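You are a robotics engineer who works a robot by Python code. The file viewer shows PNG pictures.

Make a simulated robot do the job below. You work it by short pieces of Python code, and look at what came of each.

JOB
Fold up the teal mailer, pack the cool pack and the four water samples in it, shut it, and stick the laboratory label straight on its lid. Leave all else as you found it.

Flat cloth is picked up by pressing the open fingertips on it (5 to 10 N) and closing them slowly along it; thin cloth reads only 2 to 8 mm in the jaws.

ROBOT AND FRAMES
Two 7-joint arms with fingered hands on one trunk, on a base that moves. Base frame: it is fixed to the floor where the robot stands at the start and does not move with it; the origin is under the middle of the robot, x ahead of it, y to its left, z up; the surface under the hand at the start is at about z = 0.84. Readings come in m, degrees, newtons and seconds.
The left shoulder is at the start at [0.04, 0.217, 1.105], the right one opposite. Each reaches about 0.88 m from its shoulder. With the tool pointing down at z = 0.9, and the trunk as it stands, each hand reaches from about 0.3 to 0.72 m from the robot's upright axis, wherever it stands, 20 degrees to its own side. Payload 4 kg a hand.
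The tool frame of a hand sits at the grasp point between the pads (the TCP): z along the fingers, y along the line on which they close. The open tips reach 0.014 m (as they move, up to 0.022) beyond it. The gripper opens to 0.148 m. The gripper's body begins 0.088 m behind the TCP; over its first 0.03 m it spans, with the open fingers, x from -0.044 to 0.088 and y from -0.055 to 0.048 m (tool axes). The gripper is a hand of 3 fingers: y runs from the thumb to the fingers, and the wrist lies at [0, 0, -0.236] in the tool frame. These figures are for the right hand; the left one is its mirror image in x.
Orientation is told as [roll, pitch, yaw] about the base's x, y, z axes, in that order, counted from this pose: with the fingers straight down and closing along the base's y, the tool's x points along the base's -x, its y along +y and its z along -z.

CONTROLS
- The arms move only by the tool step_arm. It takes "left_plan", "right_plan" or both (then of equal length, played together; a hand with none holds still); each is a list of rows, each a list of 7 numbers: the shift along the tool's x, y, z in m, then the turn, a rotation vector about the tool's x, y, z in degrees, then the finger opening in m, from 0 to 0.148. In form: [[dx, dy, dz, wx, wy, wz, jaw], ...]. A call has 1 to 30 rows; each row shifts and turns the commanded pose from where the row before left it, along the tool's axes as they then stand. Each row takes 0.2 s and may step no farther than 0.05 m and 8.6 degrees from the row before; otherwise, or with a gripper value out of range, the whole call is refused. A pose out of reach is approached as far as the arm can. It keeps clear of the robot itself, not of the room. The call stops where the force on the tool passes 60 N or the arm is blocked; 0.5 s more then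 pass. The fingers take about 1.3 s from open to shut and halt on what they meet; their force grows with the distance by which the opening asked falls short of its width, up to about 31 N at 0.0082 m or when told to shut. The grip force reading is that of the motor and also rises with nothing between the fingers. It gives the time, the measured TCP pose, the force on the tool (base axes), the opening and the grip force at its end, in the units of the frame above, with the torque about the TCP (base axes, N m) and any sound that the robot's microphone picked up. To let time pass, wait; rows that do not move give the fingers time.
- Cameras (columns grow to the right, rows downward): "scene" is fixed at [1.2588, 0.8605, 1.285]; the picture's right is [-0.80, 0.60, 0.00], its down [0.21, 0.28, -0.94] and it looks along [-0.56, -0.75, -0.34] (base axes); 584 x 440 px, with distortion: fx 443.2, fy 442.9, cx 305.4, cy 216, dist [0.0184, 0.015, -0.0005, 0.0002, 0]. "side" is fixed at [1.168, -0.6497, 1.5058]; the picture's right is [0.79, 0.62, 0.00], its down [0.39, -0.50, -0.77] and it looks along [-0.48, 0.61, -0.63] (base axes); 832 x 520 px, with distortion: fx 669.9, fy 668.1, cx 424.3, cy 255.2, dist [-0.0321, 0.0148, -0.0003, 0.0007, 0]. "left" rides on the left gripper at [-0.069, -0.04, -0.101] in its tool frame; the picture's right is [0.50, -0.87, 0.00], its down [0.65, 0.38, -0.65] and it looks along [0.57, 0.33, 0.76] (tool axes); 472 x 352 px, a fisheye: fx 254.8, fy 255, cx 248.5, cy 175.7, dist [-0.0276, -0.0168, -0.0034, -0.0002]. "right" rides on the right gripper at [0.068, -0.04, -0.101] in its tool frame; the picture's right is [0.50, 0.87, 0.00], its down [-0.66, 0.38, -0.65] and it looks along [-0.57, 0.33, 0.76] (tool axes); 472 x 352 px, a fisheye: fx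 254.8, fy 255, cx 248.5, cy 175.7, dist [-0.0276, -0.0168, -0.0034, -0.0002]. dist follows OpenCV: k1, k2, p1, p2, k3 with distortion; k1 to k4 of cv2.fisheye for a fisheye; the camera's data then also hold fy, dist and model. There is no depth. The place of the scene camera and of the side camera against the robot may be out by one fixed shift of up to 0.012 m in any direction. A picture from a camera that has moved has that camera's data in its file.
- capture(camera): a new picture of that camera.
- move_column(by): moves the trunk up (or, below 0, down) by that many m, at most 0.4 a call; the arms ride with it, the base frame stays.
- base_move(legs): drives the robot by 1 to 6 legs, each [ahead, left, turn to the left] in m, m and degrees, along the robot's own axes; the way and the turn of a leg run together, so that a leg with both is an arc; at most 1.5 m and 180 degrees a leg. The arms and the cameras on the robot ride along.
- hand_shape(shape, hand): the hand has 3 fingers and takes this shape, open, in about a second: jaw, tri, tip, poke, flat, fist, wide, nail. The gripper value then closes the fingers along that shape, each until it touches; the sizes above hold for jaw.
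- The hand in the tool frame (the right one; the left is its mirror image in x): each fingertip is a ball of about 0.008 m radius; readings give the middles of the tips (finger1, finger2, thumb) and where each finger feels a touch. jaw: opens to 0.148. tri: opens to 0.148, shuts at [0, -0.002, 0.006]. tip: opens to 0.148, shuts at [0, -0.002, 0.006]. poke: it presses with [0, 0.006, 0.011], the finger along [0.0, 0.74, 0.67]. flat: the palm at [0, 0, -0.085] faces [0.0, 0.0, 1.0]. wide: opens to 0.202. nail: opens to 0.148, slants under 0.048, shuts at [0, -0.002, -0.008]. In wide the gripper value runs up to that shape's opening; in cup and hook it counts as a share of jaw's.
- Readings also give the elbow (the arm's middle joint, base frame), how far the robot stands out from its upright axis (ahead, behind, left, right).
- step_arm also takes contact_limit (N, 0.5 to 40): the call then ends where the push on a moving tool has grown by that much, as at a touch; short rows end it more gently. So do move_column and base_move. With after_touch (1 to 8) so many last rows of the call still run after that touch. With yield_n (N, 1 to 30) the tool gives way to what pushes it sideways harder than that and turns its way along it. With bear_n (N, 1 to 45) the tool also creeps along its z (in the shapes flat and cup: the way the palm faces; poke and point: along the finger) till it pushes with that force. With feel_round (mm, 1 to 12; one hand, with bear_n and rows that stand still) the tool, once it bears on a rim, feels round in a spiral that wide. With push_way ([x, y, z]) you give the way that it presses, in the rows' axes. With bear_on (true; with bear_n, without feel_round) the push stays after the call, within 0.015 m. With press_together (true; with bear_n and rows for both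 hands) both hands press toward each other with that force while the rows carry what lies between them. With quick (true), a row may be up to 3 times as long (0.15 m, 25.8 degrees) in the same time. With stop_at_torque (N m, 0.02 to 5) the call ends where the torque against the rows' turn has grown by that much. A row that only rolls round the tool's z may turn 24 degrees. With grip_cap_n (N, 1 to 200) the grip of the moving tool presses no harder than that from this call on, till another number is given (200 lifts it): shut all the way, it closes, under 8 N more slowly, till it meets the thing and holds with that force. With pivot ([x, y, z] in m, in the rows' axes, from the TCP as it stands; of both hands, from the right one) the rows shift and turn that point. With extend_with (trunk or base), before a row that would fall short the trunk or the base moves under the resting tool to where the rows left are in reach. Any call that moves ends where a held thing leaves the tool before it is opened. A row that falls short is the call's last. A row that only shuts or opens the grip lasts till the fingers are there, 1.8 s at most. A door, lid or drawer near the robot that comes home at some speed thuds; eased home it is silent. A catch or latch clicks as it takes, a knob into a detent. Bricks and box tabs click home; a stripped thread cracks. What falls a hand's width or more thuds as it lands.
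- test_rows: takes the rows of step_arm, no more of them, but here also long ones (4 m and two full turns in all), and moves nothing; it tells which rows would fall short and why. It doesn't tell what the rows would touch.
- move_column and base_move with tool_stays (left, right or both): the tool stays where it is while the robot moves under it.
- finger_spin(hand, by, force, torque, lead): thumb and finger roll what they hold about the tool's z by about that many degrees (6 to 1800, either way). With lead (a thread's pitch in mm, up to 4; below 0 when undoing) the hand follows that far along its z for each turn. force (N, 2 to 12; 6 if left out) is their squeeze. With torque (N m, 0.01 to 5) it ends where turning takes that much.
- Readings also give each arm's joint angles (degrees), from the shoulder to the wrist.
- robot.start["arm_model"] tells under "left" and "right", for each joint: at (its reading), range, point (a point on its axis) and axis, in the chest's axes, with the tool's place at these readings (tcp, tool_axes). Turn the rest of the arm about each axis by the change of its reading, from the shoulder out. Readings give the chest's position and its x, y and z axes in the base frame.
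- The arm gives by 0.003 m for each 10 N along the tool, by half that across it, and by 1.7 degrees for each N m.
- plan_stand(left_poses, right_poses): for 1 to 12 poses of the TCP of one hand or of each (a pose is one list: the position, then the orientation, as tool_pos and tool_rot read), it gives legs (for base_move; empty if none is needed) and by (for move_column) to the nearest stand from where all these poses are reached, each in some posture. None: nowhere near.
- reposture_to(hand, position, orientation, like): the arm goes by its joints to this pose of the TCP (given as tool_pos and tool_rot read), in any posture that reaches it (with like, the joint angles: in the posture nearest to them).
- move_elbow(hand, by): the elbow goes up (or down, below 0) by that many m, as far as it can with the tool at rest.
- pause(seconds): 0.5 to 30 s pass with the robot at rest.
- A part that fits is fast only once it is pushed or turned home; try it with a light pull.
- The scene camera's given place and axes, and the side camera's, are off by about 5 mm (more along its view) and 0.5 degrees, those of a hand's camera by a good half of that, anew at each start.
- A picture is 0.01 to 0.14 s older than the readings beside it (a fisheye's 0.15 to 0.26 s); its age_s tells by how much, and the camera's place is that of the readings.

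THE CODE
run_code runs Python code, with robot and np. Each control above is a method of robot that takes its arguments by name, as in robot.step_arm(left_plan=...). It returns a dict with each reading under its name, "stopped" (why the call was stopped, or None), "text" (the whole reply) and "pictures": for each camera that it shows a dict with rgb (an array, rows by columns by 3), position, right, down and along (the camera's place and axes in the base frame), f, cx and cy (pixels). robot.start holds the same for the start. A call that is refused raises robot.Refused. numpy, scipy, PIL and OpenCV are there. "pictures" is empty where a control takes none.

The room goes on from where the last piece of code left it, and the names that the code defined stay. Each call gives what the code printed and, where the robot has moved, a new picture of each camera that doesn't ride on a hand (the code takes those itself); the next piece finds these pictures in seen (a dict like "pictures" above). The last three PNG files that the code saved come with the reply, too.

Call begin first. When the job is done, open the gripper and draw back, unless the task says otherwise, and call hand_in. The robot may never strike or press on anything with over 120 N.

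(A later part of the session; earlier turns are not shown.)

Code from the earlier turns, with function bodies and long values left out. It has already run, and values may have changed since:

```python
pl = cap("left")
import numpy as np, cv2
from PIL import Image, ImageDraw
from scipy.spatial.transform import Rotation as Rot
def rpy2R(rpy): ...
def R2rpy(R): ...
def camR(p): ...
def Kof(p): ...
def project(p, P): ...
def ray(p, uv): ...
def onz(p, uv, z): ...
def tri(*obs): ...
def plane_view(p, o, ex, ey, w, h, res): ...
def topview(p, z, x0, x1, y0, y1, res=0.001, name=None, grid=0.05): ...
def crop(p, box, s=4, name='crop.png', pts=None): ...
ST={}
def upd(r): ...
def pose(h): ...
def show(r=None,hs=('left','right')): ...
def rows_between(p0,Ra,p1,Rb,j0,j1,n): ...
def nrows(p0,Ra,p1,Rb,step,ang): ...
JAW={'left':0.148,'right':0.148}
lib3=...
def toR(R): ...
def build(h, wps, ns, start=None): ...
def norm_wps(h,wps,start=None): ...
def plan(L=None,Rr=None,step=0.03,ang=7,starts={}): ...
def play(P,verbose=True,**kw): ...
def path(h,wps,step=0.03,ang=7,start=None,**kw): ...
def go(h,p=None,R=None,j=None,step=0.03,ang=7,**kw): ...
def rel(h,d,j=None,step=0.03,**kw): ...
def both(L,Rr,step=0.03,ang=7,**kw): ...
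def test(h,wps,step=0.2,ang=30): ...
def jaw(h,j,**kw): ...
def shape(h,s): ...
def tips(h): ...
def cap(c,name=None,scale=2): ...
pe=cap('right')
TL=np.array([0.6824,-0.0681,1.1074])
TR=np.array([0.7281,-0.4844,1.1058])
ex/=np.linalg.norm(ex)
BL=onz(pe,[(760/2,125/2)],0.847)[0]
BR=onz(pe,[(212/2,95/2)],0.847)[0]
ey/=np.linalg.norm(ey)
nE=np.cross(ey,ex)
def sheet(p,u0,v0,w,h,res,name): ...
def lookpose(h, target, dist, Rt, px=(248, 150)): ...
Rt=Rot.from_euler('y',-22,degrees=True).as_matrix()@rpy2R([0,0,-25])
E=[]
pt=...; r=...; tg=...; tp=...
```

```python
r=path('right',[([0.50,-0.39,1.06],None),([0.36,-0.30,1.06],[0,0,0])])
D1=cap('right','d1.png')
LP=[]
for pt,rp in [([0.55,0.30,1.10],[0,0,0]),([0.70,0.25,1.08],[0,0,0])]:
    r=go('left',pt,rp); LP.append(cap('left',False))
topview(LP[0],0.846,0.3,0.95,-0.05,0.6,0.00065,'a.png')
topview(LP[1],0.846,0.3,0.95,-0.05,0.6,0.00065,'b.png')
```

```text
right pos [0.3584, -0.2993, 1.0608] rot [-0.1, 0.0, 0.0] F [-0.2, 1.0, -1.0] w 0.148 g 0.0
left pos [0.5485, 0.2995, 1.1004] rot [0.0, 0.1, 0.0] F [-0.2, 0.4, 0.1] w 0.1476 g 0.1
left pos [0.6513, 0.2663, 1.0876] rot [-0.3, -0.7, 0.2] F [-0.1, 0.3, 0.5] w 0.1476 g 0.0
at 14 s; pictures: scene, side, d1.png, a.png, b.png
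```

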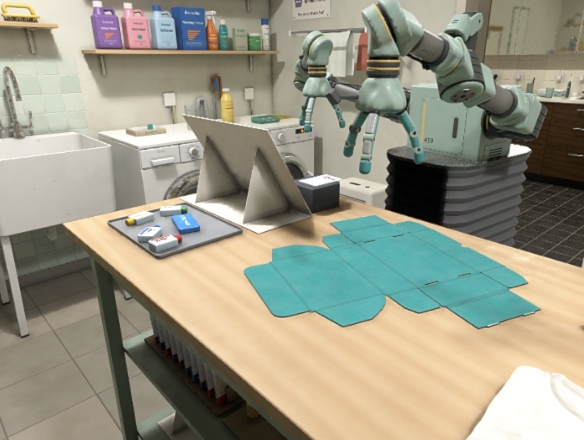

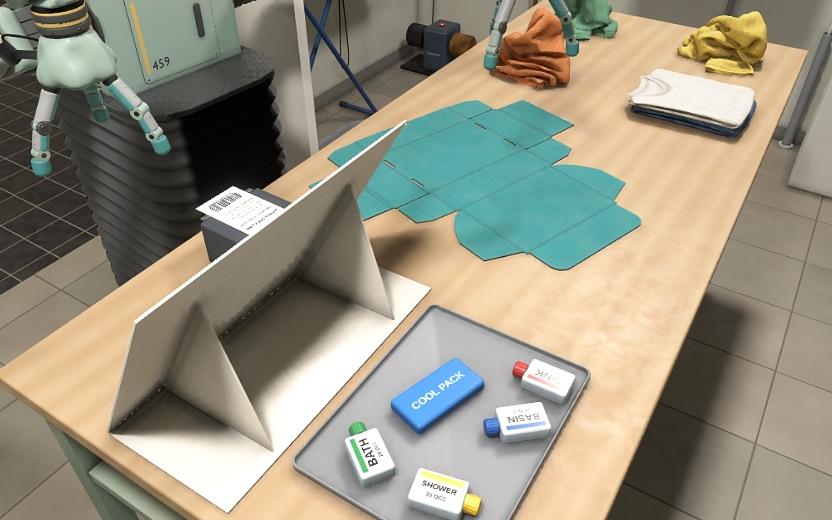

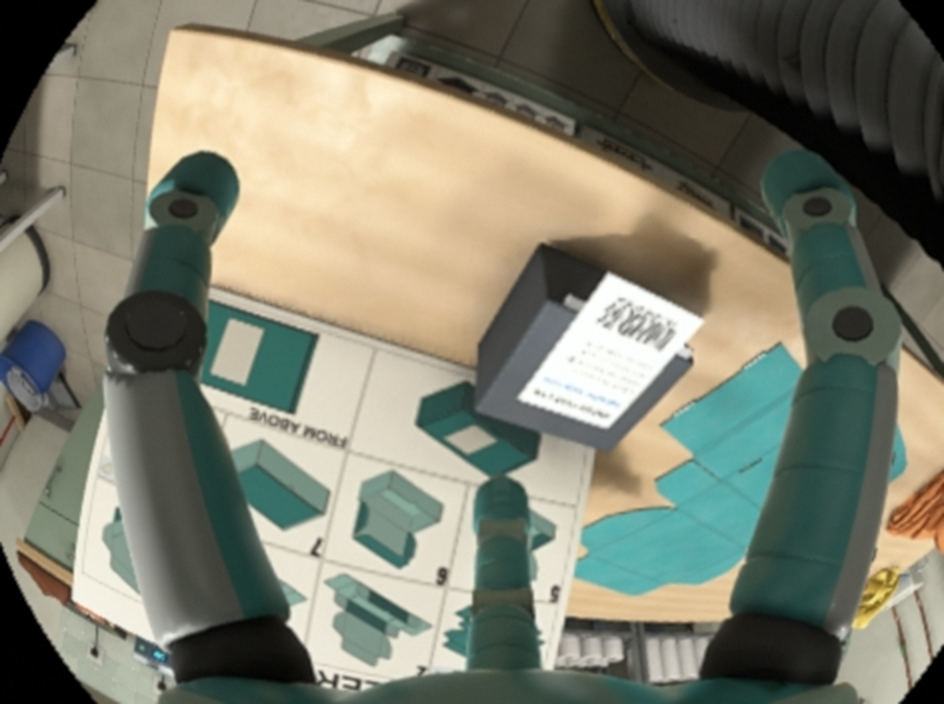

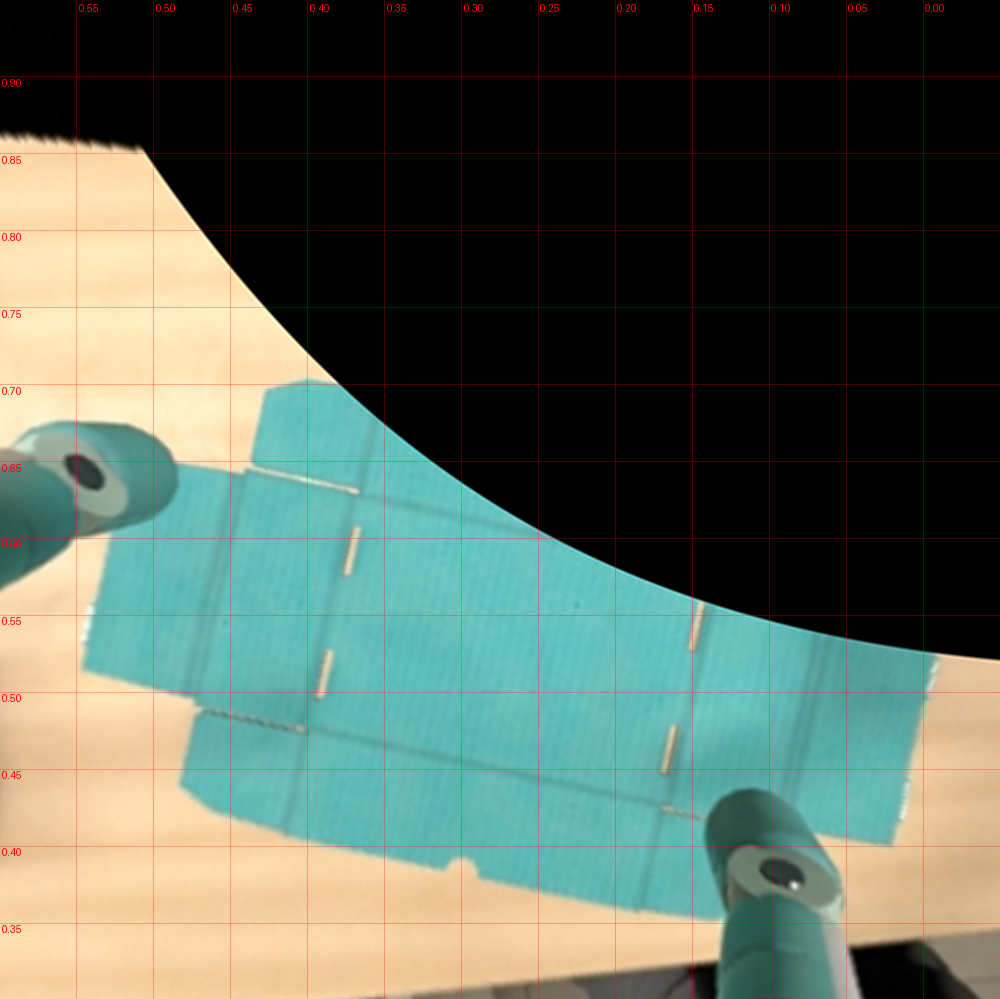

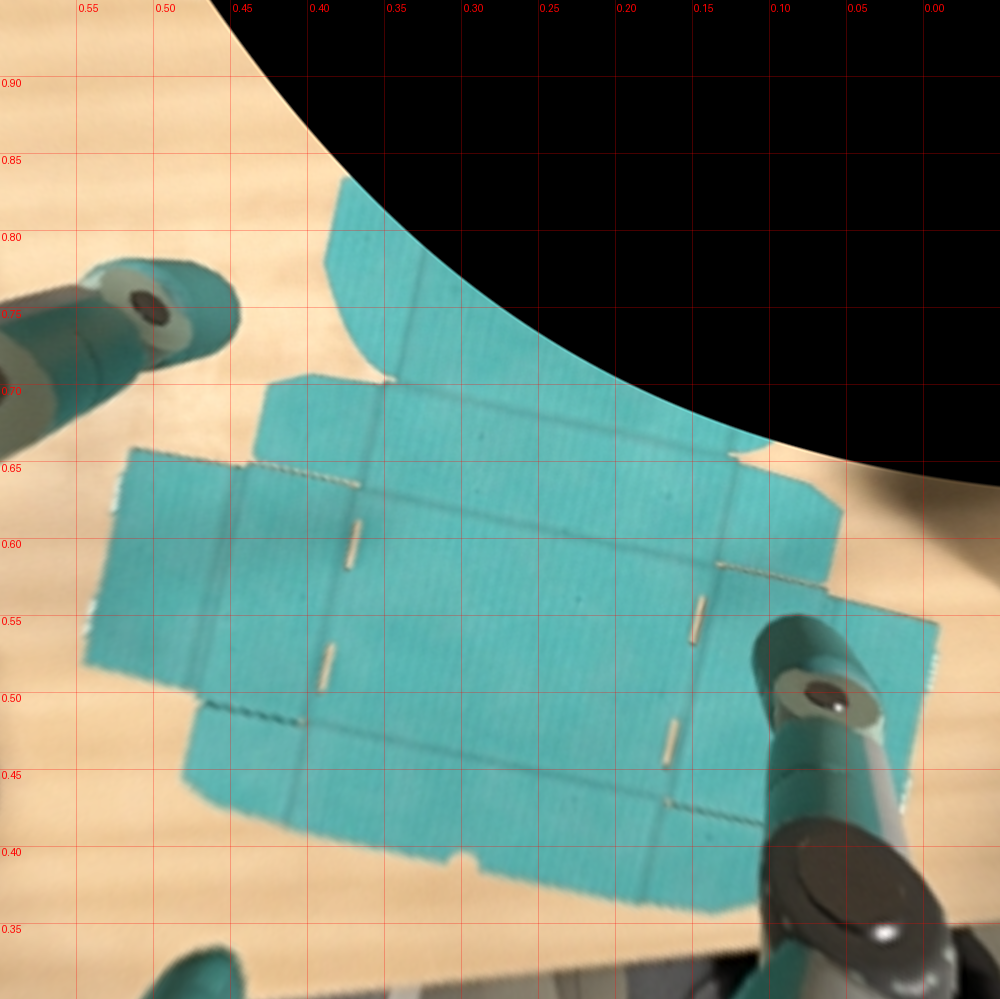

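```python
r=go('left',[0.56,0.25,1.0],[0,0,0])
ims=[]; ims2=[]
def snap():
    a=robot.capture(camera='left')['pictures']['left']; b=robot.capture(camera='scene')['pictures']['scene']; c=robot.capture(camera='side')['pictures']['side']
    u,v=project(b,pose('left')[0])[0].astype(int)
    i1=crop(b,(u-60,v-110,u+60,v+30),352/140,None)
    return np.hstack([a['rgb'],np.array(i1)[:352]])
for s,js in [('jaw',[0.08,0.03,0.0]),('nail',[0.148,0.045,0.02,0.0]),('tip',[0.06,0.0]),('poke',[None]),('flat',[None]),('fist',[None])]:
    shape('left',s)
    for j in js:
        if j is not None: upd(robot.step_arm(left_plan=[[0,0,0,0,0,0,j]])); JAW['left']=j
        print(s,j,ST['left_gripper_width'],ST['left_fingertips'])
        ims.append(snap())
shape('left','jaw')
Image.fromarray(np.vstack([np.hstack(ims[i:i+2]) for i in range(0,6,2)])).save('a.png')
Image.fromarray(np.vstack([np.hstack(ims[i:i+2]) for i in range(6,12,2)])).save('b.png')
```

```text
left pos [0.5569, 0.2497, 1.003] rot [-0.1, -0.2, -0.2] F [-0.1, 0.0, 0.3] w 0.1476 g 0.1
jaw 0.08 0.0796 [[-0.0406, 0.0241, 0.0058], [0.0411, 0.0238, 0.0065], [0.0005, -0.0479, 0.0061]]
jaw 0.03 0.0301 [[-0.0215, 0.0119, 0.0058], [0.0199, 0.0126, 0.0066], [0.0002, -0.0229, 0.0056]]
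jaw 0.0 0.0 [[-0.0062, 0.0035, 0.0054], [0.0047, 0.0045, 0.0069], [0.0011, -0.0044, 0.006]]
nail 0.148 0.148 [[-0.0719, 0.0413, 0.0064], [0.0705, 0.0413, 0.0063], [-0.0006, -0.082, 0.0057]]
nail 0.045 0.0463 [[-0.0266, 0.0146, -0.008], [0.0263, 0.0142, -0.0084], [-0.0001, -0.0302, -0.0079]]
nail 0.02 0.0186 [[-0.0144, 0.0077, -0.008], [0.0152, 0.0084, -0.0091], [0.0001, -0.0178, -0.0077]]
nail 0.0 0.0002 [[-0.0053, 0.0045, -0.0077], [0.0059, 0.004, -0.0079], [-0.0006, -0.0042, -0.0095]]
tip 0.06 0.0587 [[-0.0319, 0.0184, 0.0061], [0.0316, 0.019, 0.0059], [0.0, -0.0375, 0.0066]]
tip 0.0 0.0001 [[-0.0045, 0.0042, 0.007], [0.0063, 0.0041, 0.0058], [0.0006, -0.0042, 0.0058]]
poke None 0.0001 [[-0.0149, 0.0083, -0.0308], [0.0144, 0.0081, -0.0286], [0.0, 0.0019, 0.0057]]
flat None 0.142 [[-0.0133, 0.0122, 0.0145], [0.015, 0.0078, 0.0143], [0.0003, 0.0314, -0.009]]
fist None 0.0 [[0.0163, -0.0088, -0.0177], [-0.0146, -0.0188, -0.039], [0.0005, 0.0346, -0.0388]]
at 40 s; pictures: scene, side, a.png, b.png
```

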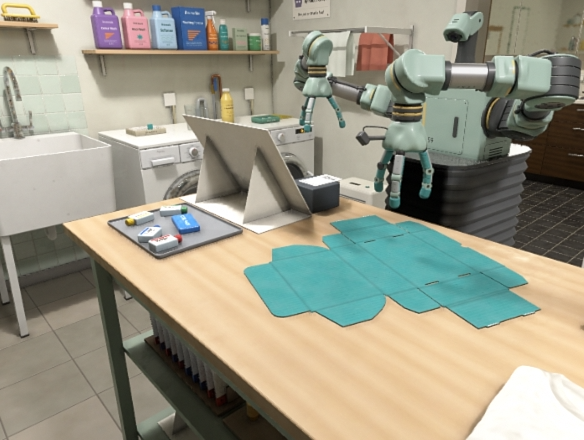

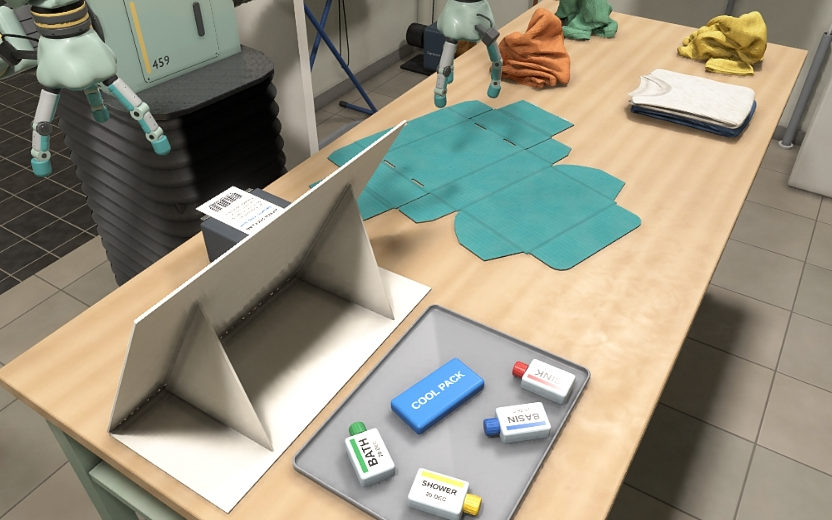

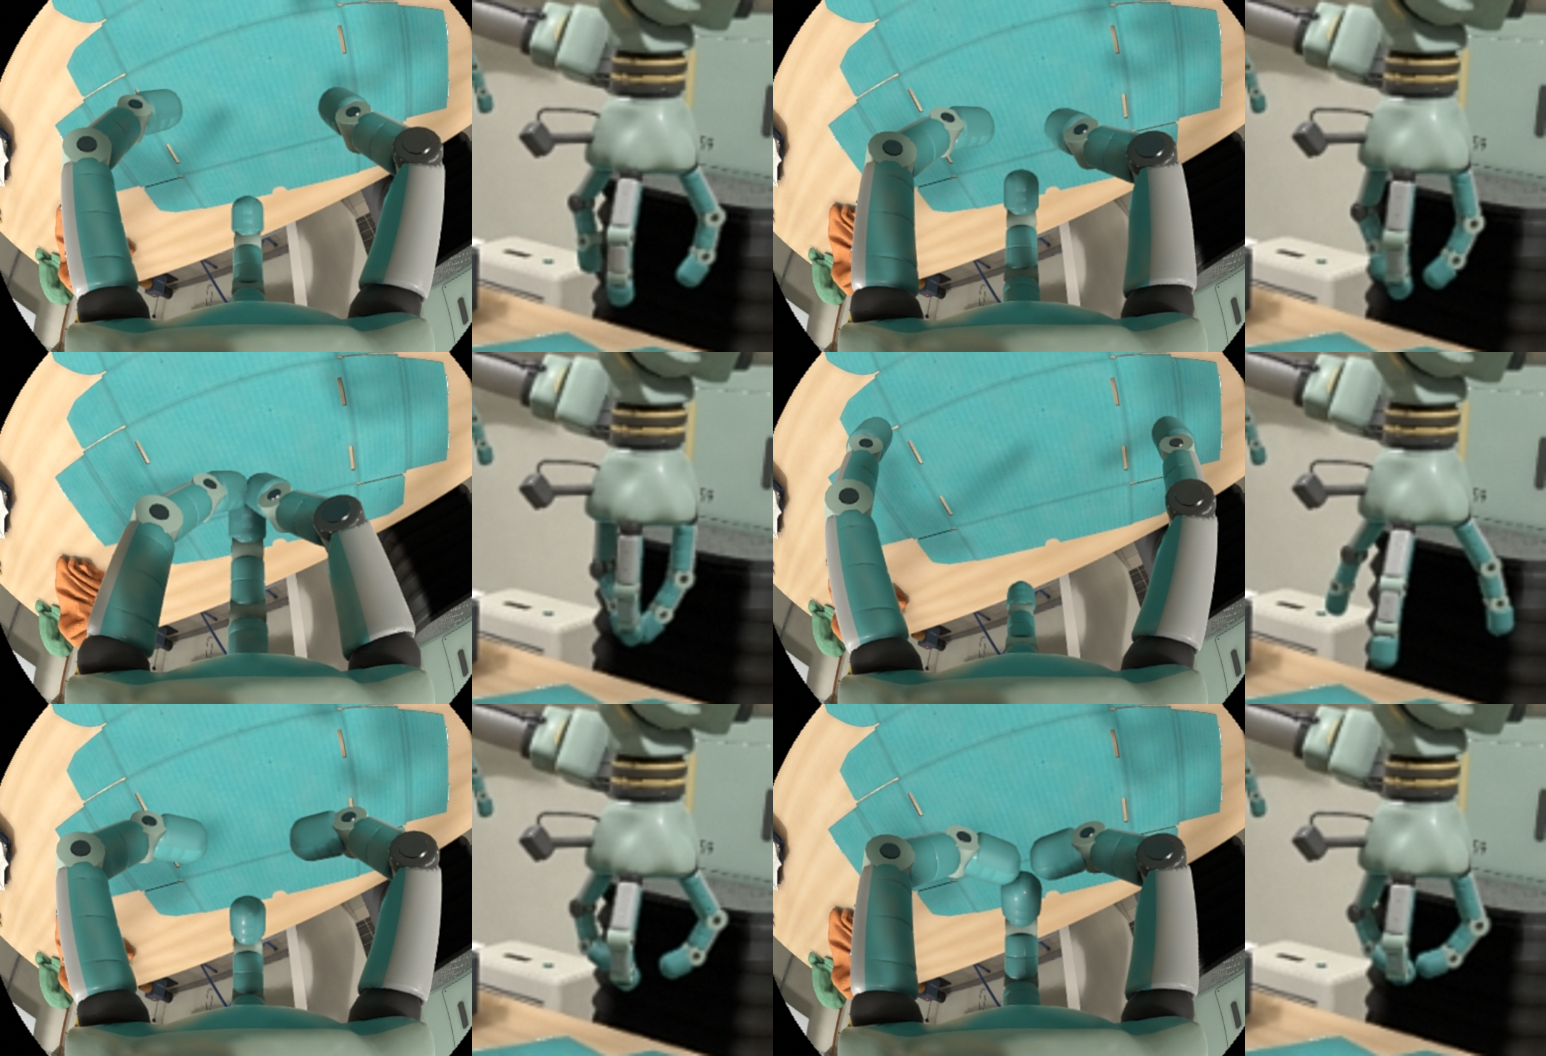

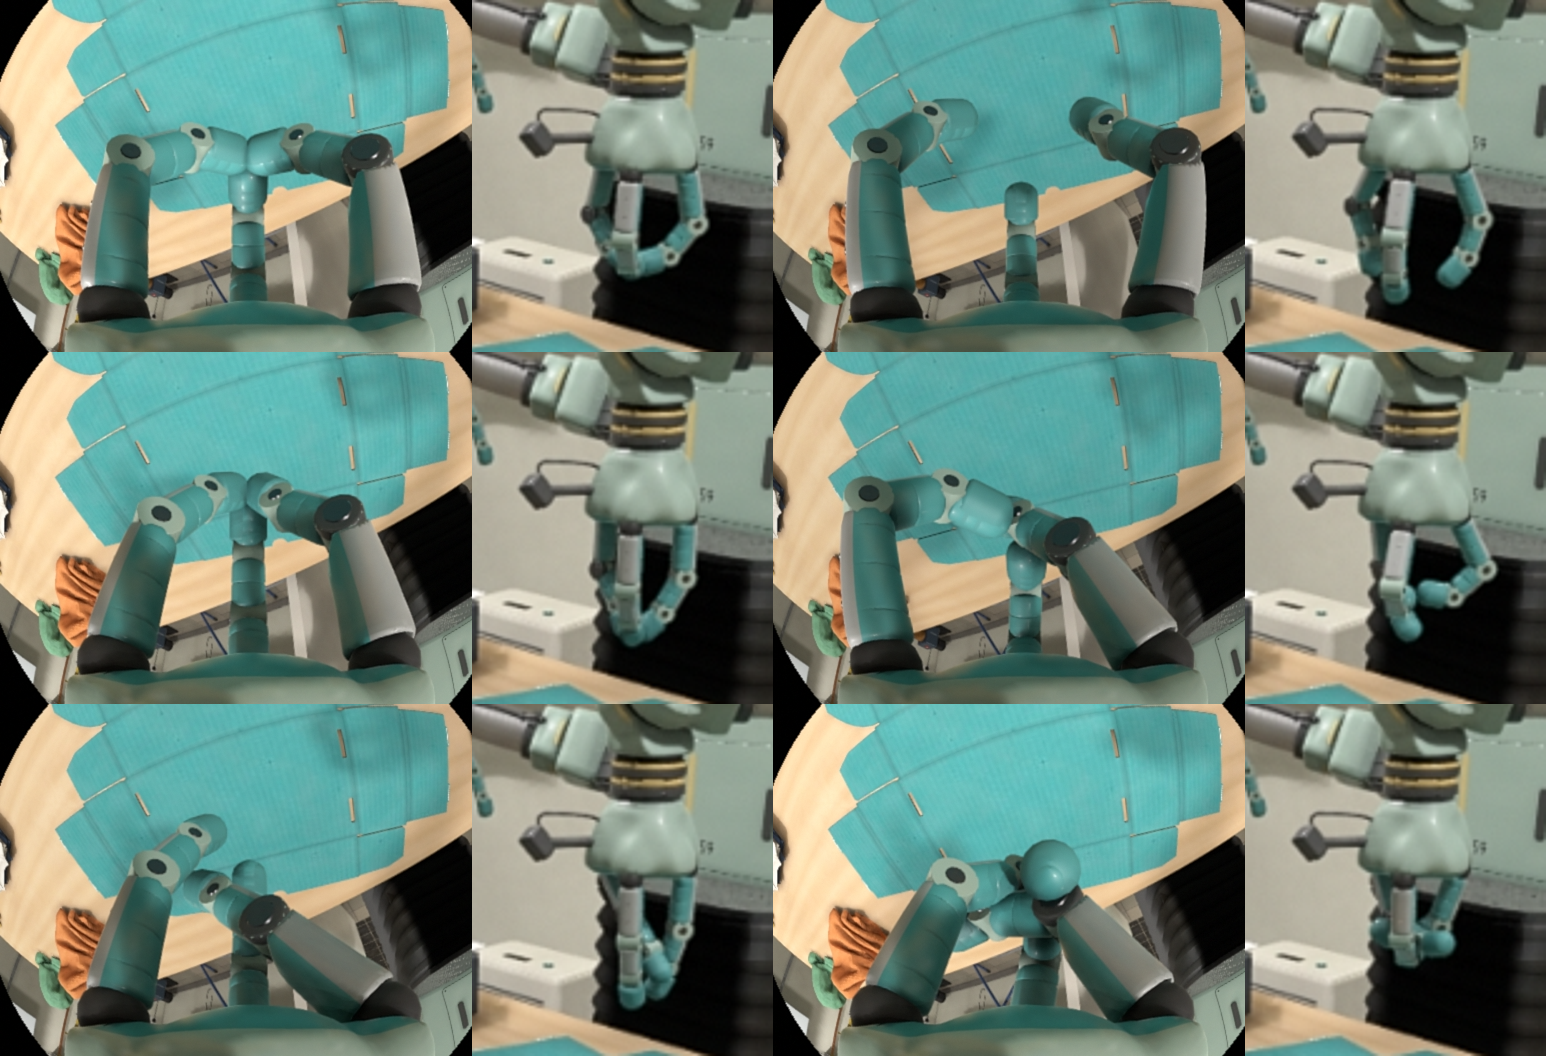

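```python
sd,sc=seen['side'],seen['scene']
topview(sd,0.846,0.1,1.2,-0.7,1.7,0.002,'a.png',grid=0.1)
topview(sc,0.0,-1.5,2.0,-3.0,1.0,0.004,'b.png',grid=0.25)
# finger joints (left thumb, right side in picture), tool frame
c={'right':np.array([.5,-.866,0]),'down':np.array([.655,.378,-.654]),'along':np.array([.567,.327,.756]),'position':np.array([-0.069,-0.04,-0.101])}
c.update({k:pl[k] for k in ('f','fy','cx','cy','dist','model')})
def onx(uv,x=-0.009):
    v=ray(c,uv)[0]; return c['position']+v*(x-c['position'][0])/v[0]
for nm,pts in {'open':[(421,145),(406,90),(392,310)],'0.08':[(418,147),(353,112),(390,310)],'0.03':[(380,147),(307,129),(390,310)],'0':[(337,160),(273,141),(390,310)],'nail45':[(415,149),(348,113)],'nail0':[(365,152),(296,133)]}.items():
    print(nm,[onx(q) for q in pts])
print(project(c,[[0,-0.082,0.006]]))
for nm,uv in [('tbl corner near right',(0,378)),('edge',(120,290)),('edge2',(530,5)),('far',(600,515)),('far2',(806,50))]:
    print(nm,onz(sd,uv,0.846))
```

```text
open [array([-0.009 , -0.0703, -0.0432]), array([-0.009 , -0.0838, -0.0099]), array([-0.009 , -0.0422, -0.0878])]
0.08 [array([-0.009 , -0.0689, -0.0435]), array([-0.009 , -0.0562, -0.0094]), array([-0.009 , -0.0418, -0.0876])]
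0.03 [array([-0.009 , -0.0571, -0.0359]), array([-0.009 , -0.0346, -0.007 ]), array([-0.009 , -0.0418, -0.0876])]
0 [array([-0.009 , -0.0411, -0.0332]), array([-0.009 , -0.0182, -0.0044]), array([-0.009 , -0.0418, -0.0876])]
nail45 [array([-0.009 , -0.0675, -0.0437]), array([-0.009 , -0.054 , -0.0086])]
nail0 [array([-0.009 , -0.0514, -0.0352]), array([-0.009 , -0.0294, -0.0063])]
[[391.1477  93.7993]]
tbl corner near right [[ 0.3946 -0.5449  0.846 ]]
edge [[ 0.3668 -0.3523  0.846 ]]
edge2 [[0.2032 1.0854 0.846 ]]
far [[ 1.0858 -0.2419  0.846 ]]
far2 [[0.9259 1.2353 0.846 ]]
at 40 s; pictures: a.png, b.png
```

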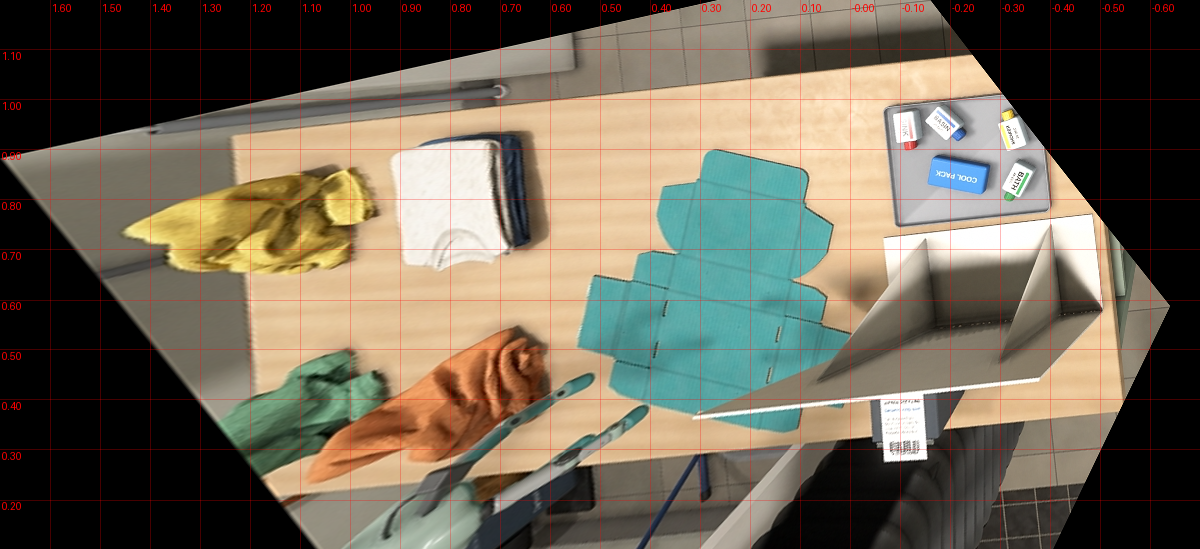

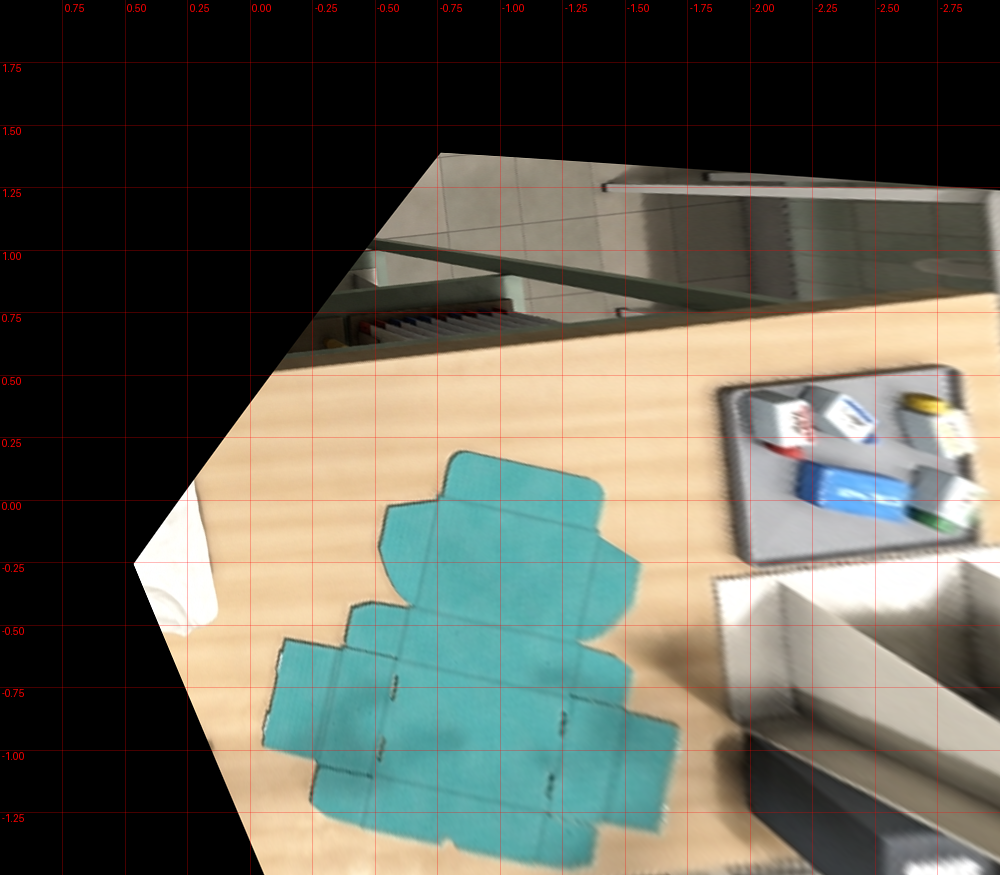

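```python
print(onz(sd,[(312,152),(345,105),(380,115),(420,72)],0.0))
r=both([([0.48,0.22,1.08],[0,0,0])],[([0.45,-0.2,1.10],[0,0,0])])
r=upd(robot.base_move(legs=[[-0.04,0.0,0],[-0.02,0.20,6]])); print(r['text'])
```

```text
[[-0.7997  1.0691  0.    ]
 [-0.997   1.4899  0.    ]
 [-0.7916  1.5158  0.    ]
 [-0.9467  2.0224  0.    ]]
left pos [0.4786, 0.2225, 1.0782] rot [-0.2, 0.0, 0.0] F [0.3, -0.6, -0.4] w 0.1473 g 0.1
right pos [0.4506, -0.1988, 1.0998] rot [-0.1, 0.1, 0.1] F [0.6, 0.3, -0.2] w 0.148 g 0.1
clock: 47.3
left_tool_pos: [0.4105, 0.3614, 1.0778]
left_tool_rot: [0.3, 0.0, 3.3]
left_contact_force: [-0.3, -0.6, 0.0]
left_moment: [0.02, 0.01, -0.01]
left_gripper_width: 0.1473
left_gripper_force: 0.1
left_shape: jaw
left_fingertips: [[-0.0711, 0.041, 0.0059], [0.0709, 0.041, 0.0059], [0.0003, -0.0813, 0.0059]]
left_joint angles: [124.5, 39.7, -103.1, 95.3, -104.5, 120.2, -76.9]
left_elbow: [0.2084, 0.5528, 1.2683]
right_tool_pos: [0.4062, -0.0597, 1.0985]
right_tool_rot: [-0.1, -0.1, 3.7]
right_contact_force: [-0.6, -0.5, -0.1]
right_moment: [-0.02, 0.02, -0.04]
right_gripper_width: 0.148
right_gripper_force: 0.0
right_shape: jaw
right_fingertips: [[0.0705, 0.0409, 0.0059], [-0.0715, 0.0406, 0.0057], [0.0008, -0.0817, 0.0061]]
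right_joint angles: [115.0, 38.9, -82.5, 99.1, -120.2, 139.9, 101.4]
right_elbow: [0.2819, -0.2913, 1.2343]
trunk travel left (down, up): [-0.275, 0.231]
robot x, y, heading: [-0.0522, 0.1115, 3.4]
stands out: [0.573, 0.276, 0.501, 0.493]
chest position: [-0.0495, 0.1115, 1.1044]
chest axes: [[0.9982, 0.0606, -0.0044], [-0.0606, 0.9982, -0.0001], [0.0044, 0.0003, 1.0]]
stops so far: 1
stopped in leg 2: the robot was blocked (the scanner: something stands in an arm's way); the commanded pose is now the measured one
at 47 s; pictures: scene, side
```

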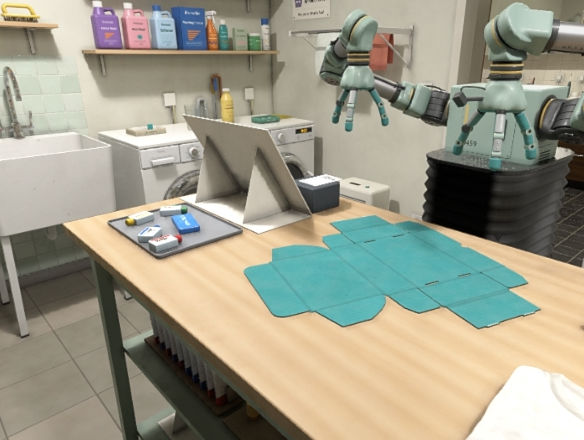

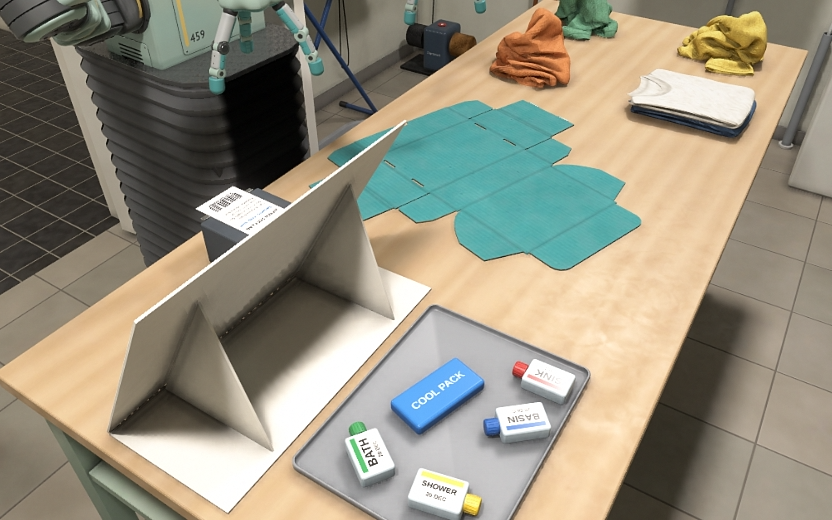

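```python
print(onz(seen['side'],[(122,228),(135,230)],0.0))
a=cap('left','a.png')
Rt=Rot.from_euler('x',35,degrees=True).as_matrix()@rpy2R([0,0,3])
test('left',[([0.43,0.36,1.10],Rt)])
b=cap('right','b.png')
```

```text
[[-0.9661  0.2324  0.    ]
 [-0.9159  0.2556  0.    ]]
left test: every row is in reach
left fingertips at the last pose, as now bent (base frame): [[0.498, 0.401, 1.121], [0.357, 0.394, 1.117], [0.434, 0.297, 1.049]]
at 47 s; pictures: scene, side, a.png, b.png
```

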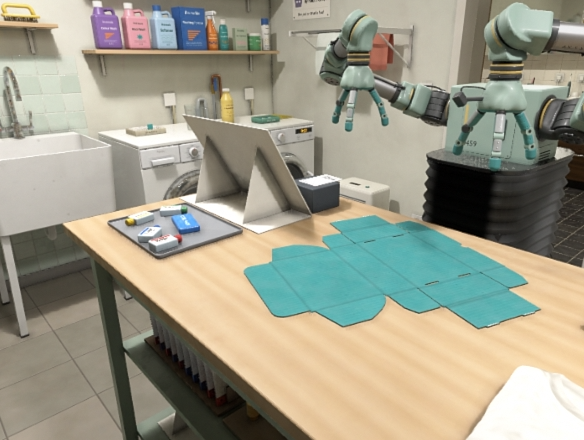

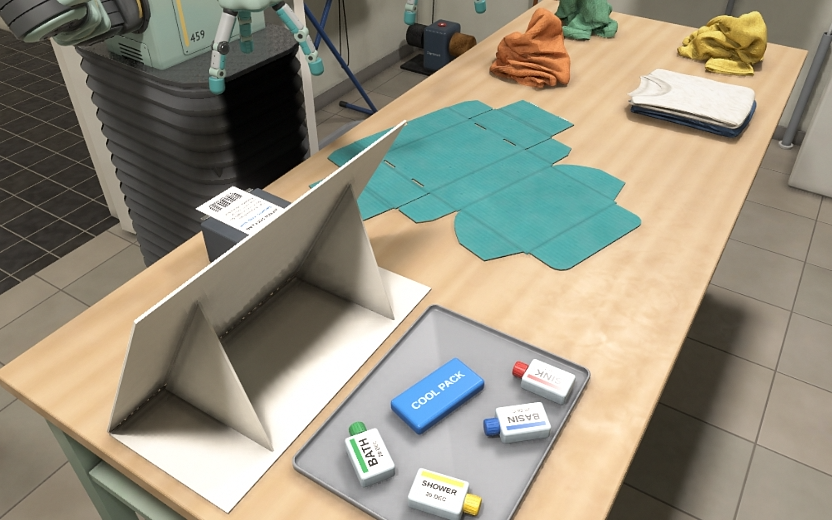

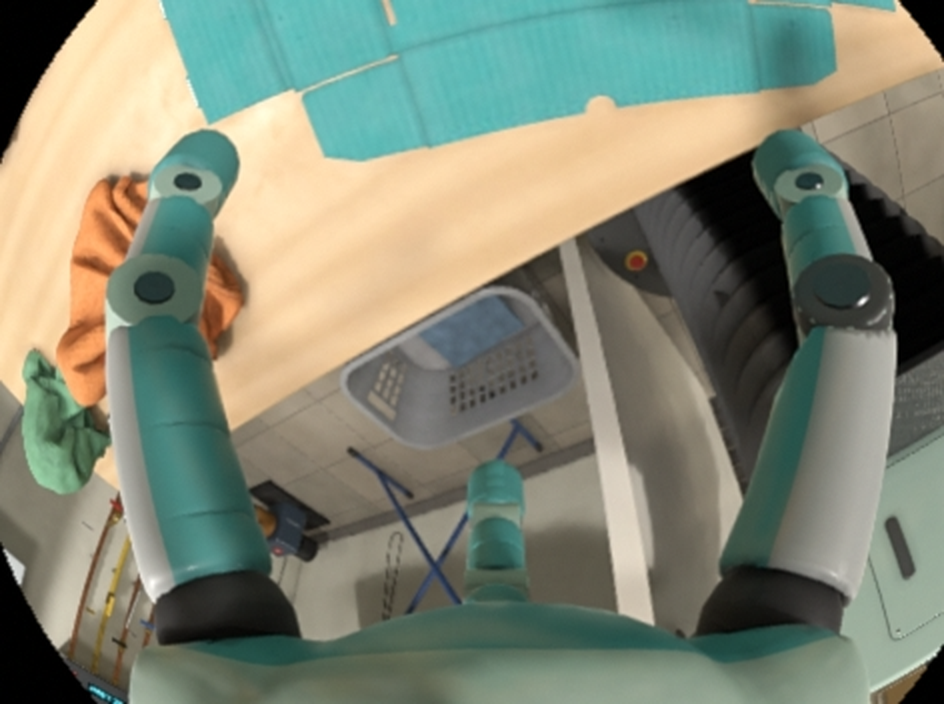

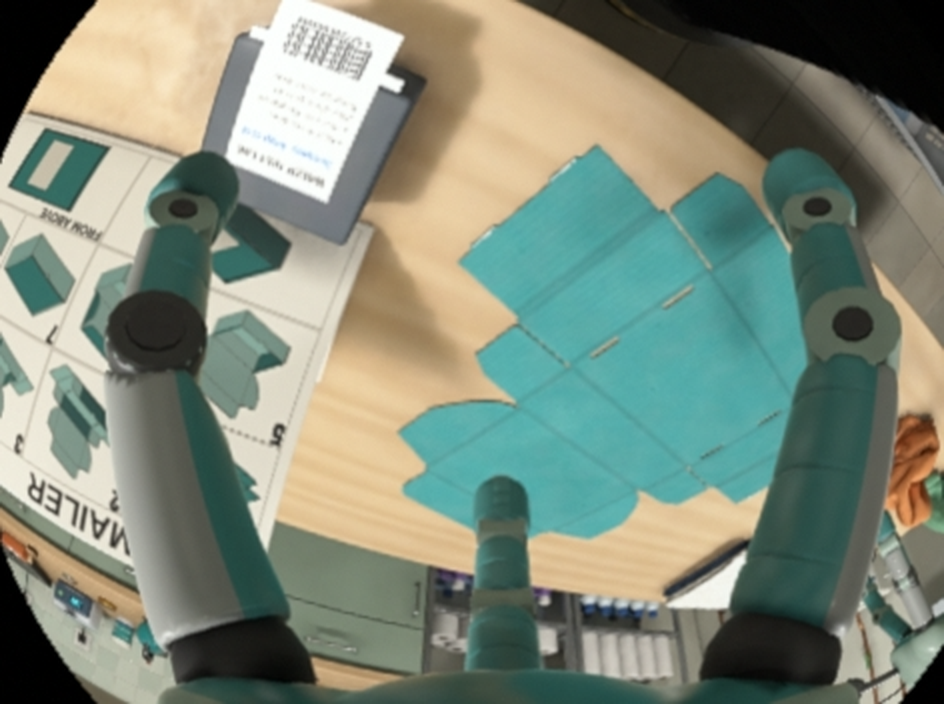

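```python
def vline(o1,o2):
    A=[];B=[]
    for p,uv in (o1,o2):
        v=ray(p,uv)[0]; n=np.array([-v[1],v[0]]); A.append(n); B.append(n@p['position'][:2])
    return np.linalg.solve(A,B)
sd=seen['side']
print('edge a',vline((a,(595/2,400/2)),(sd,(315,120))), 'edge b',vline((a,(612/2,400/2)),(sd,(305,120))))
print(vline((a,(604/2,400/2)),(pl,(533/2,520/2))))
print(onz(a,[(570/2,240/2),(580/2,240/2)],0))
crop(sd,(230,0,400,180),5,'c.png')
print(a['position'],ray(a,[(595/2,400/2),(612/2,400/2),(630/2,600/2),(650/2,600/2),(562/2,250/2),(577/2,250/2)]))
```

```text
edge a [-0.0488  0.437 ] edge b [-0.0635  0.4151]
[-0.0247  0.4196]
[[-0.1703  0.4449  0.    ]
 [-0.1815  0.4207  0.    ]]
[0.48   0.3256 1.1789] [[-0.7202  0.1517 -0.677 ]
 [-0.7306  0.1203 -0.6721]
 [-0.9236  0.1852 -0.3357]
 [-0.9327  0.1486 -0.3286]
 [-0.4908  0.1102 -0.8643]
 [-0.5015  0.0831 -0.8612]]
at 47 s; pictures: c.png
```

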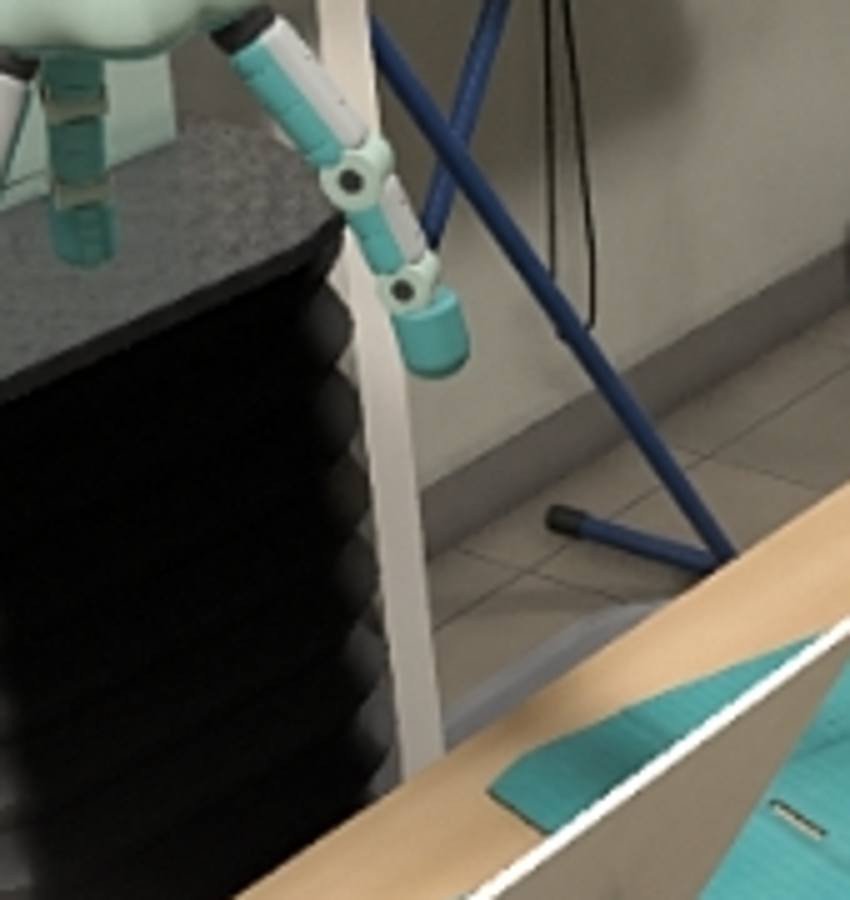

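```python
r=upd(robot.base_move(legs=[[0.02,-0.04,0],[0.04,0.0,4]])); print(r['text'])
```

```text
clock: 49.5
left_tool_pos: [0.4519, 0.3584, 1.0783]
left_tool_rot: [0.3, -0.2, 7.4]
left_contact_force: [1.1, -0.2, -1.5]
left_moment: [0.0, -0.03, 0.01]
left_gripper_width: 0.1473
left_gripper_force: 0.0
left_shape: jaw
left_fingertips: [[-0.0711, 0.041, 0.0059], [0.0709, 0.041, 0.0059], [0.0003, -0.0813, 0.0059]]
left_joint angles: [124.5, 39.8, -103.0, 95.4, -104.5, 120.2, -76.8]
left_elbow: [0.2415, 0.5377, 1.2667]
right_tool_pos: [0.4787, -0.0632, 1.1009]
right_tool_rot: [0.0, -0.1, 7.7]
right_contact_force: [-0.3, 0.5, -0.9]
right_moment: [0.0, -0.03, 0.01]
right_gripper_width: 0.148
right_gripper_force: 0.0
right_shape: jaw
right_fingertips: [[0.0705, 0.0409, 0.0059], [-0.0715, 0.0406, 0.0057], [0.0008, -0.0817, 0.0061]]
right_joint angles: [115.0, 39.0, -82.4, 99.3, -120.1, 140.0, 101.5]
right_elbow: [0.3729, -0.3024, 1.235]
trunk travel left (down, up): [-0.275, 0.231]
robot x, y, heading: [0.0086, 0.0754, 7.5]
stands out: [0.571, 0.276, 0.501, 0.493]
chest position: [0.0129, 0.0773, 1.1037]
chest axes: [[0.9915, 0.13, -0.0035], [-0.13, 0.9915, 0.0001], [0.0035, 0.0003, 1.0]]
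stops so far: 1
at 50 s; pictures: scene, side
```

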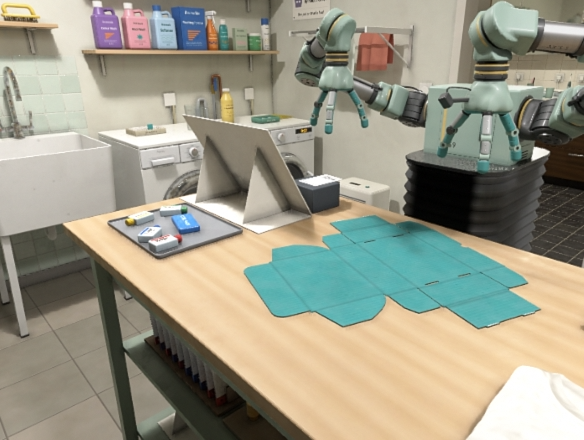

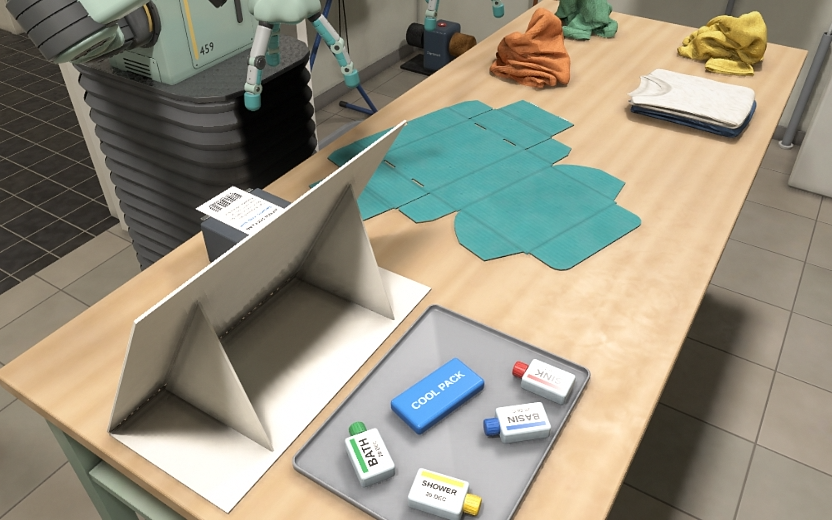

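```python
r=go('left',[0.35,0.47,0.90],[0,0,0],0.02)
r=go('left',[0.35,0.47,0.83],step=0.004,contact_limit=3) if False else None
r=go('left',[0.355,0.47,0.875])
def touch(h,d,lim=3,step=0.003):
    r=rel(h,d,step=step,contact_limit=lim,verbose=False); print('touch:',r['stopped']); 
    r2=upd(robot.pause(seconds=0.5)); print(ST[h+'_tool_pos'],ST[h+'_contact_force'],'tips',tips(h).tolist() if False else np.round(tips(h),4).tolist()); return r
r=touch('left',[0,0,-0.04]); print(r['text'])
r=path('left',[([0.355,0.47,0.90],),([0.53,0.27,0.90],),([0.53,0.27,0.875],)])
r=touch('left',[0,0,-0.04])
```

```text
left pos [0.3514, 0.4695, 0.9004] rot [-0.1, 0.0, -0.2] F [-1.0, 0.0, -0.6] w 0.0315 g 3.2
left pos [0.3544, 0.4707, 0.8757] rot [-0.1, 0.1, -0.1] F [0.5, -0.4, -0.1] w 0.0183 g 0.0
touch: stopped in row 9 (left hand): the force on the tool changed by as much as was asked; the commanded pose now lies on the row's line, as far along as the tool got
[0.3555, 0.4704, 0.8544] [0.5, 0.1, 1.6] tips [[0.371, 0.4792, 0.848], [0.3394, 0.4786, 0.8479], [0.3551, 0.4532, 0.849]]
clock: 55.5
left_tool_pos: [0.3553, 0.4704, 0.8545]
left_tool_rot: [-0.1, 0.1, -0.1]
left_contact_force: [-0.7, -0.2, 1.5]
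left_moment: [-0.04, -0.03, -0.01]
left_gripper_width: 0.0187
left_gripper_force: 0.0
left_shape: jaw
left_fingertips: [[-0.0149, 0.01, 0.0061], [0.0148, 0.0091, 0.0059], [0.0003, -0.0172, 0.0054]]
left_touch: [-, [0.0148, 0.0079, 0.0151], [-0.0009, -0.0191, 0.0151]]
left_joint angles: [104.4, 67.9, -110.4, 121.3, -118.8, 97.5, -75.0]
left_elbow: [0.1365, 0.6404, 1.1338]
right_tool_pos: [0.481, -0.0615, 1.0999]
right_tool_rot: [-0.1, 0.0, 7.7]
right_contact_force: [0.6, -0.1, 0.4]
right_moment: [0.02, 0.01, 0.0]
right_gripper_width: 0.148
right_gripper_force: 0.0
right_shape: jaw
right_fingertips: [[0.0705, 0.0409, 0.0059], [-0.0715, 0.0406, 0.0057], [0.0008, -0.0817, 0.0061]]
right_joint angles: [114.9, 38.9, -82.5, 99.0, -120.2, 139.9, 101.4]
right_elbow: [0.3736, -0.3001, 1.2317]
left joints allow a turn about the tool's z of: [100.0, -280.0]
trunk travel left (down, up): [-0.275, 0.231]
robot x, y, heading: [0.0085, 0.0754, 7.5]
stands out: [0.533, 0.276, 0.618, 0.492]
chest position: [0.0118, 0.0787, 1.1027]
chest axes: [[0.9915, 0.13, -0.0038], [-0.13, 0.9915, -0.0006], [0.0037, 0.0011, 1.0]]
stops so far: 1
stopped in row 9 (left hand): the force on the tool changed by as much as was asked; the commanded pose now lies on the row's line, as far along as the tool got
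left pos [0.5305, 0.2699, 0.8763] rot [0.0, 0.1, -0.1] F [0.1, -1.3, 0.8] w 0.0209 g 0.1
touch: stopped in row 8 (left hand): the force on the tool changed by as much as was asked; the commanded pose now lies on the row's line, as far along as the tool got
[0.5308, 0.2692, 0.8578] [-0.5, -0.5, 1.3] tips [[0.5469, 0.2763, 0.8508], [0.5147, 0.2774, 0.8513], [0.5304, 0.252, 0.8524]]
at 62 s; pictures: scene, side
```

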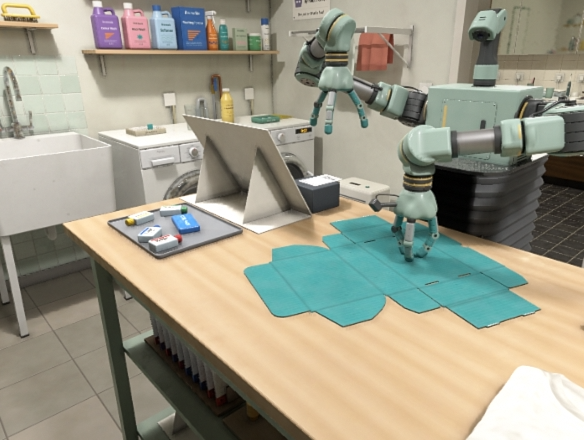

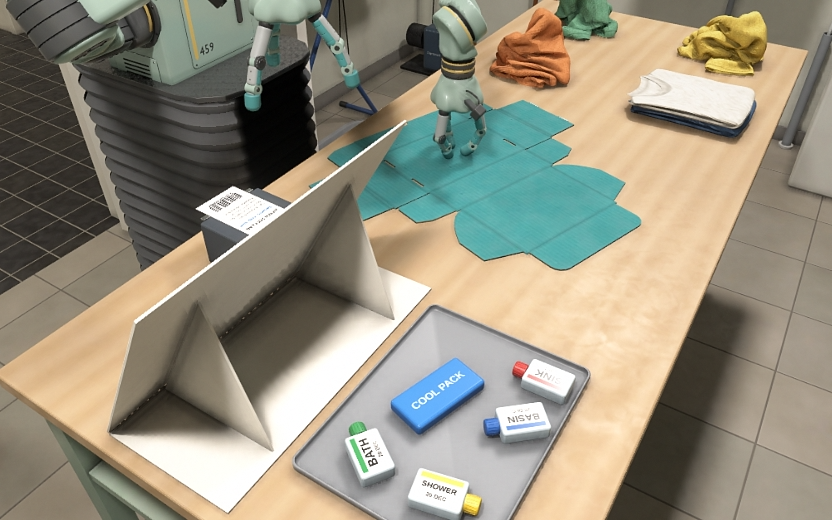

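```python
ZT=0.8394; TH=0.003
def door():
    sh=np.array(ST['chest position'])+np.array(ST['chest axes']).T@[0.035,0.217,0]; e=np.array(ST['left_elbow'])
    d=np.array([-0.045,0.425]); a=sh[:2]; b=e[:2]; t=np.clip((d-a)@(b-a)/((b-a)@(b-a)),0,1); return round(float(np.linalg.norm(a+t*(b-a)-d)),3)
def raw(c):
    r=robot.capture(camera=c); p=dict(r['pictures'][c]); p['name']=c
    if c in('left','right'): p['tool']=pose(c)
    return p
CAL=[]
rel('left',[0,0,0.08],0.148,verbose=False)
for pt,rp in [([0.52,0.27,0.98],[0,0,0]),([0.62,0.30,1.0],[0,0,0]),([0.60,0.36,1.0],[0,0,-50]),([0.52,0.22,1.0],[0,0,50]),([0.52,0.25,1.0],[0,0,80]),([0.65,0.3,1.0],[0,-25,50])]:
    r=go('left',pt,rp); upd(robot.pause(seconds=0.5)); CAL.append(raw('left')); print(door())
r=go('left',[0.52,0.52,1.05],[0,0,0]); upd(robot.pause(seconds=0.5)); CAL.append(raw('left'));print(door())
CAL.append(raw('side')); CAL.append(raw('scene'))
Image.fromarray(np.vstack([np.hstack([c['rgb'] for c in CAL[i:i+3]]) for i in (0,3)])).save('a.png')
```

```text
left pos [0.5212, 0.2696, 0.9797] rot [-0.1, 0.0, -0.2] F [0.1, 0.3, 0.4] w 0.1456 g 0.1
0.144
left pos [0.6196, 0.301, 1.0006] rot [0.0, -0.1, 0.3] F [-0.5, -0.8, -0.4] w 0.1456 g 0.1
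0.145
left pos [0.5993, 0.3581, 0.9988] rot [0.1, 0.1, -50.2] F [-0.5, 0.0, 0.1] w 0.1456 g 0.0
0.145
left pos [0.5205, 0.2209, 1.001] rot [0.5, -0.2, 50.1] F [0.3, -0.1, -0.3] w 0.1456 g 0.0
0.145
left pos [0.519, 0.2504, 0.9995] rot [-0.3, 0.5, 80.2] F [0.1, 0.0, -0.4] w 0.1456 g 0.0
0.145
left pos [0.6511, 0.2987, 1.001] rot [0.2, -24.7, 49.9] F [0.2, -0.6, 0.8] w 0.1456 g 0.0
0.145
left pos [0.5201, 0.5214, 1.0492] rot [0.0, 0.1, 0.0] F [-0.2, 1.3, -0.3] w 0.1456 g 0.0
0.132
at 82 s; pictures: scene, side, a.png
```

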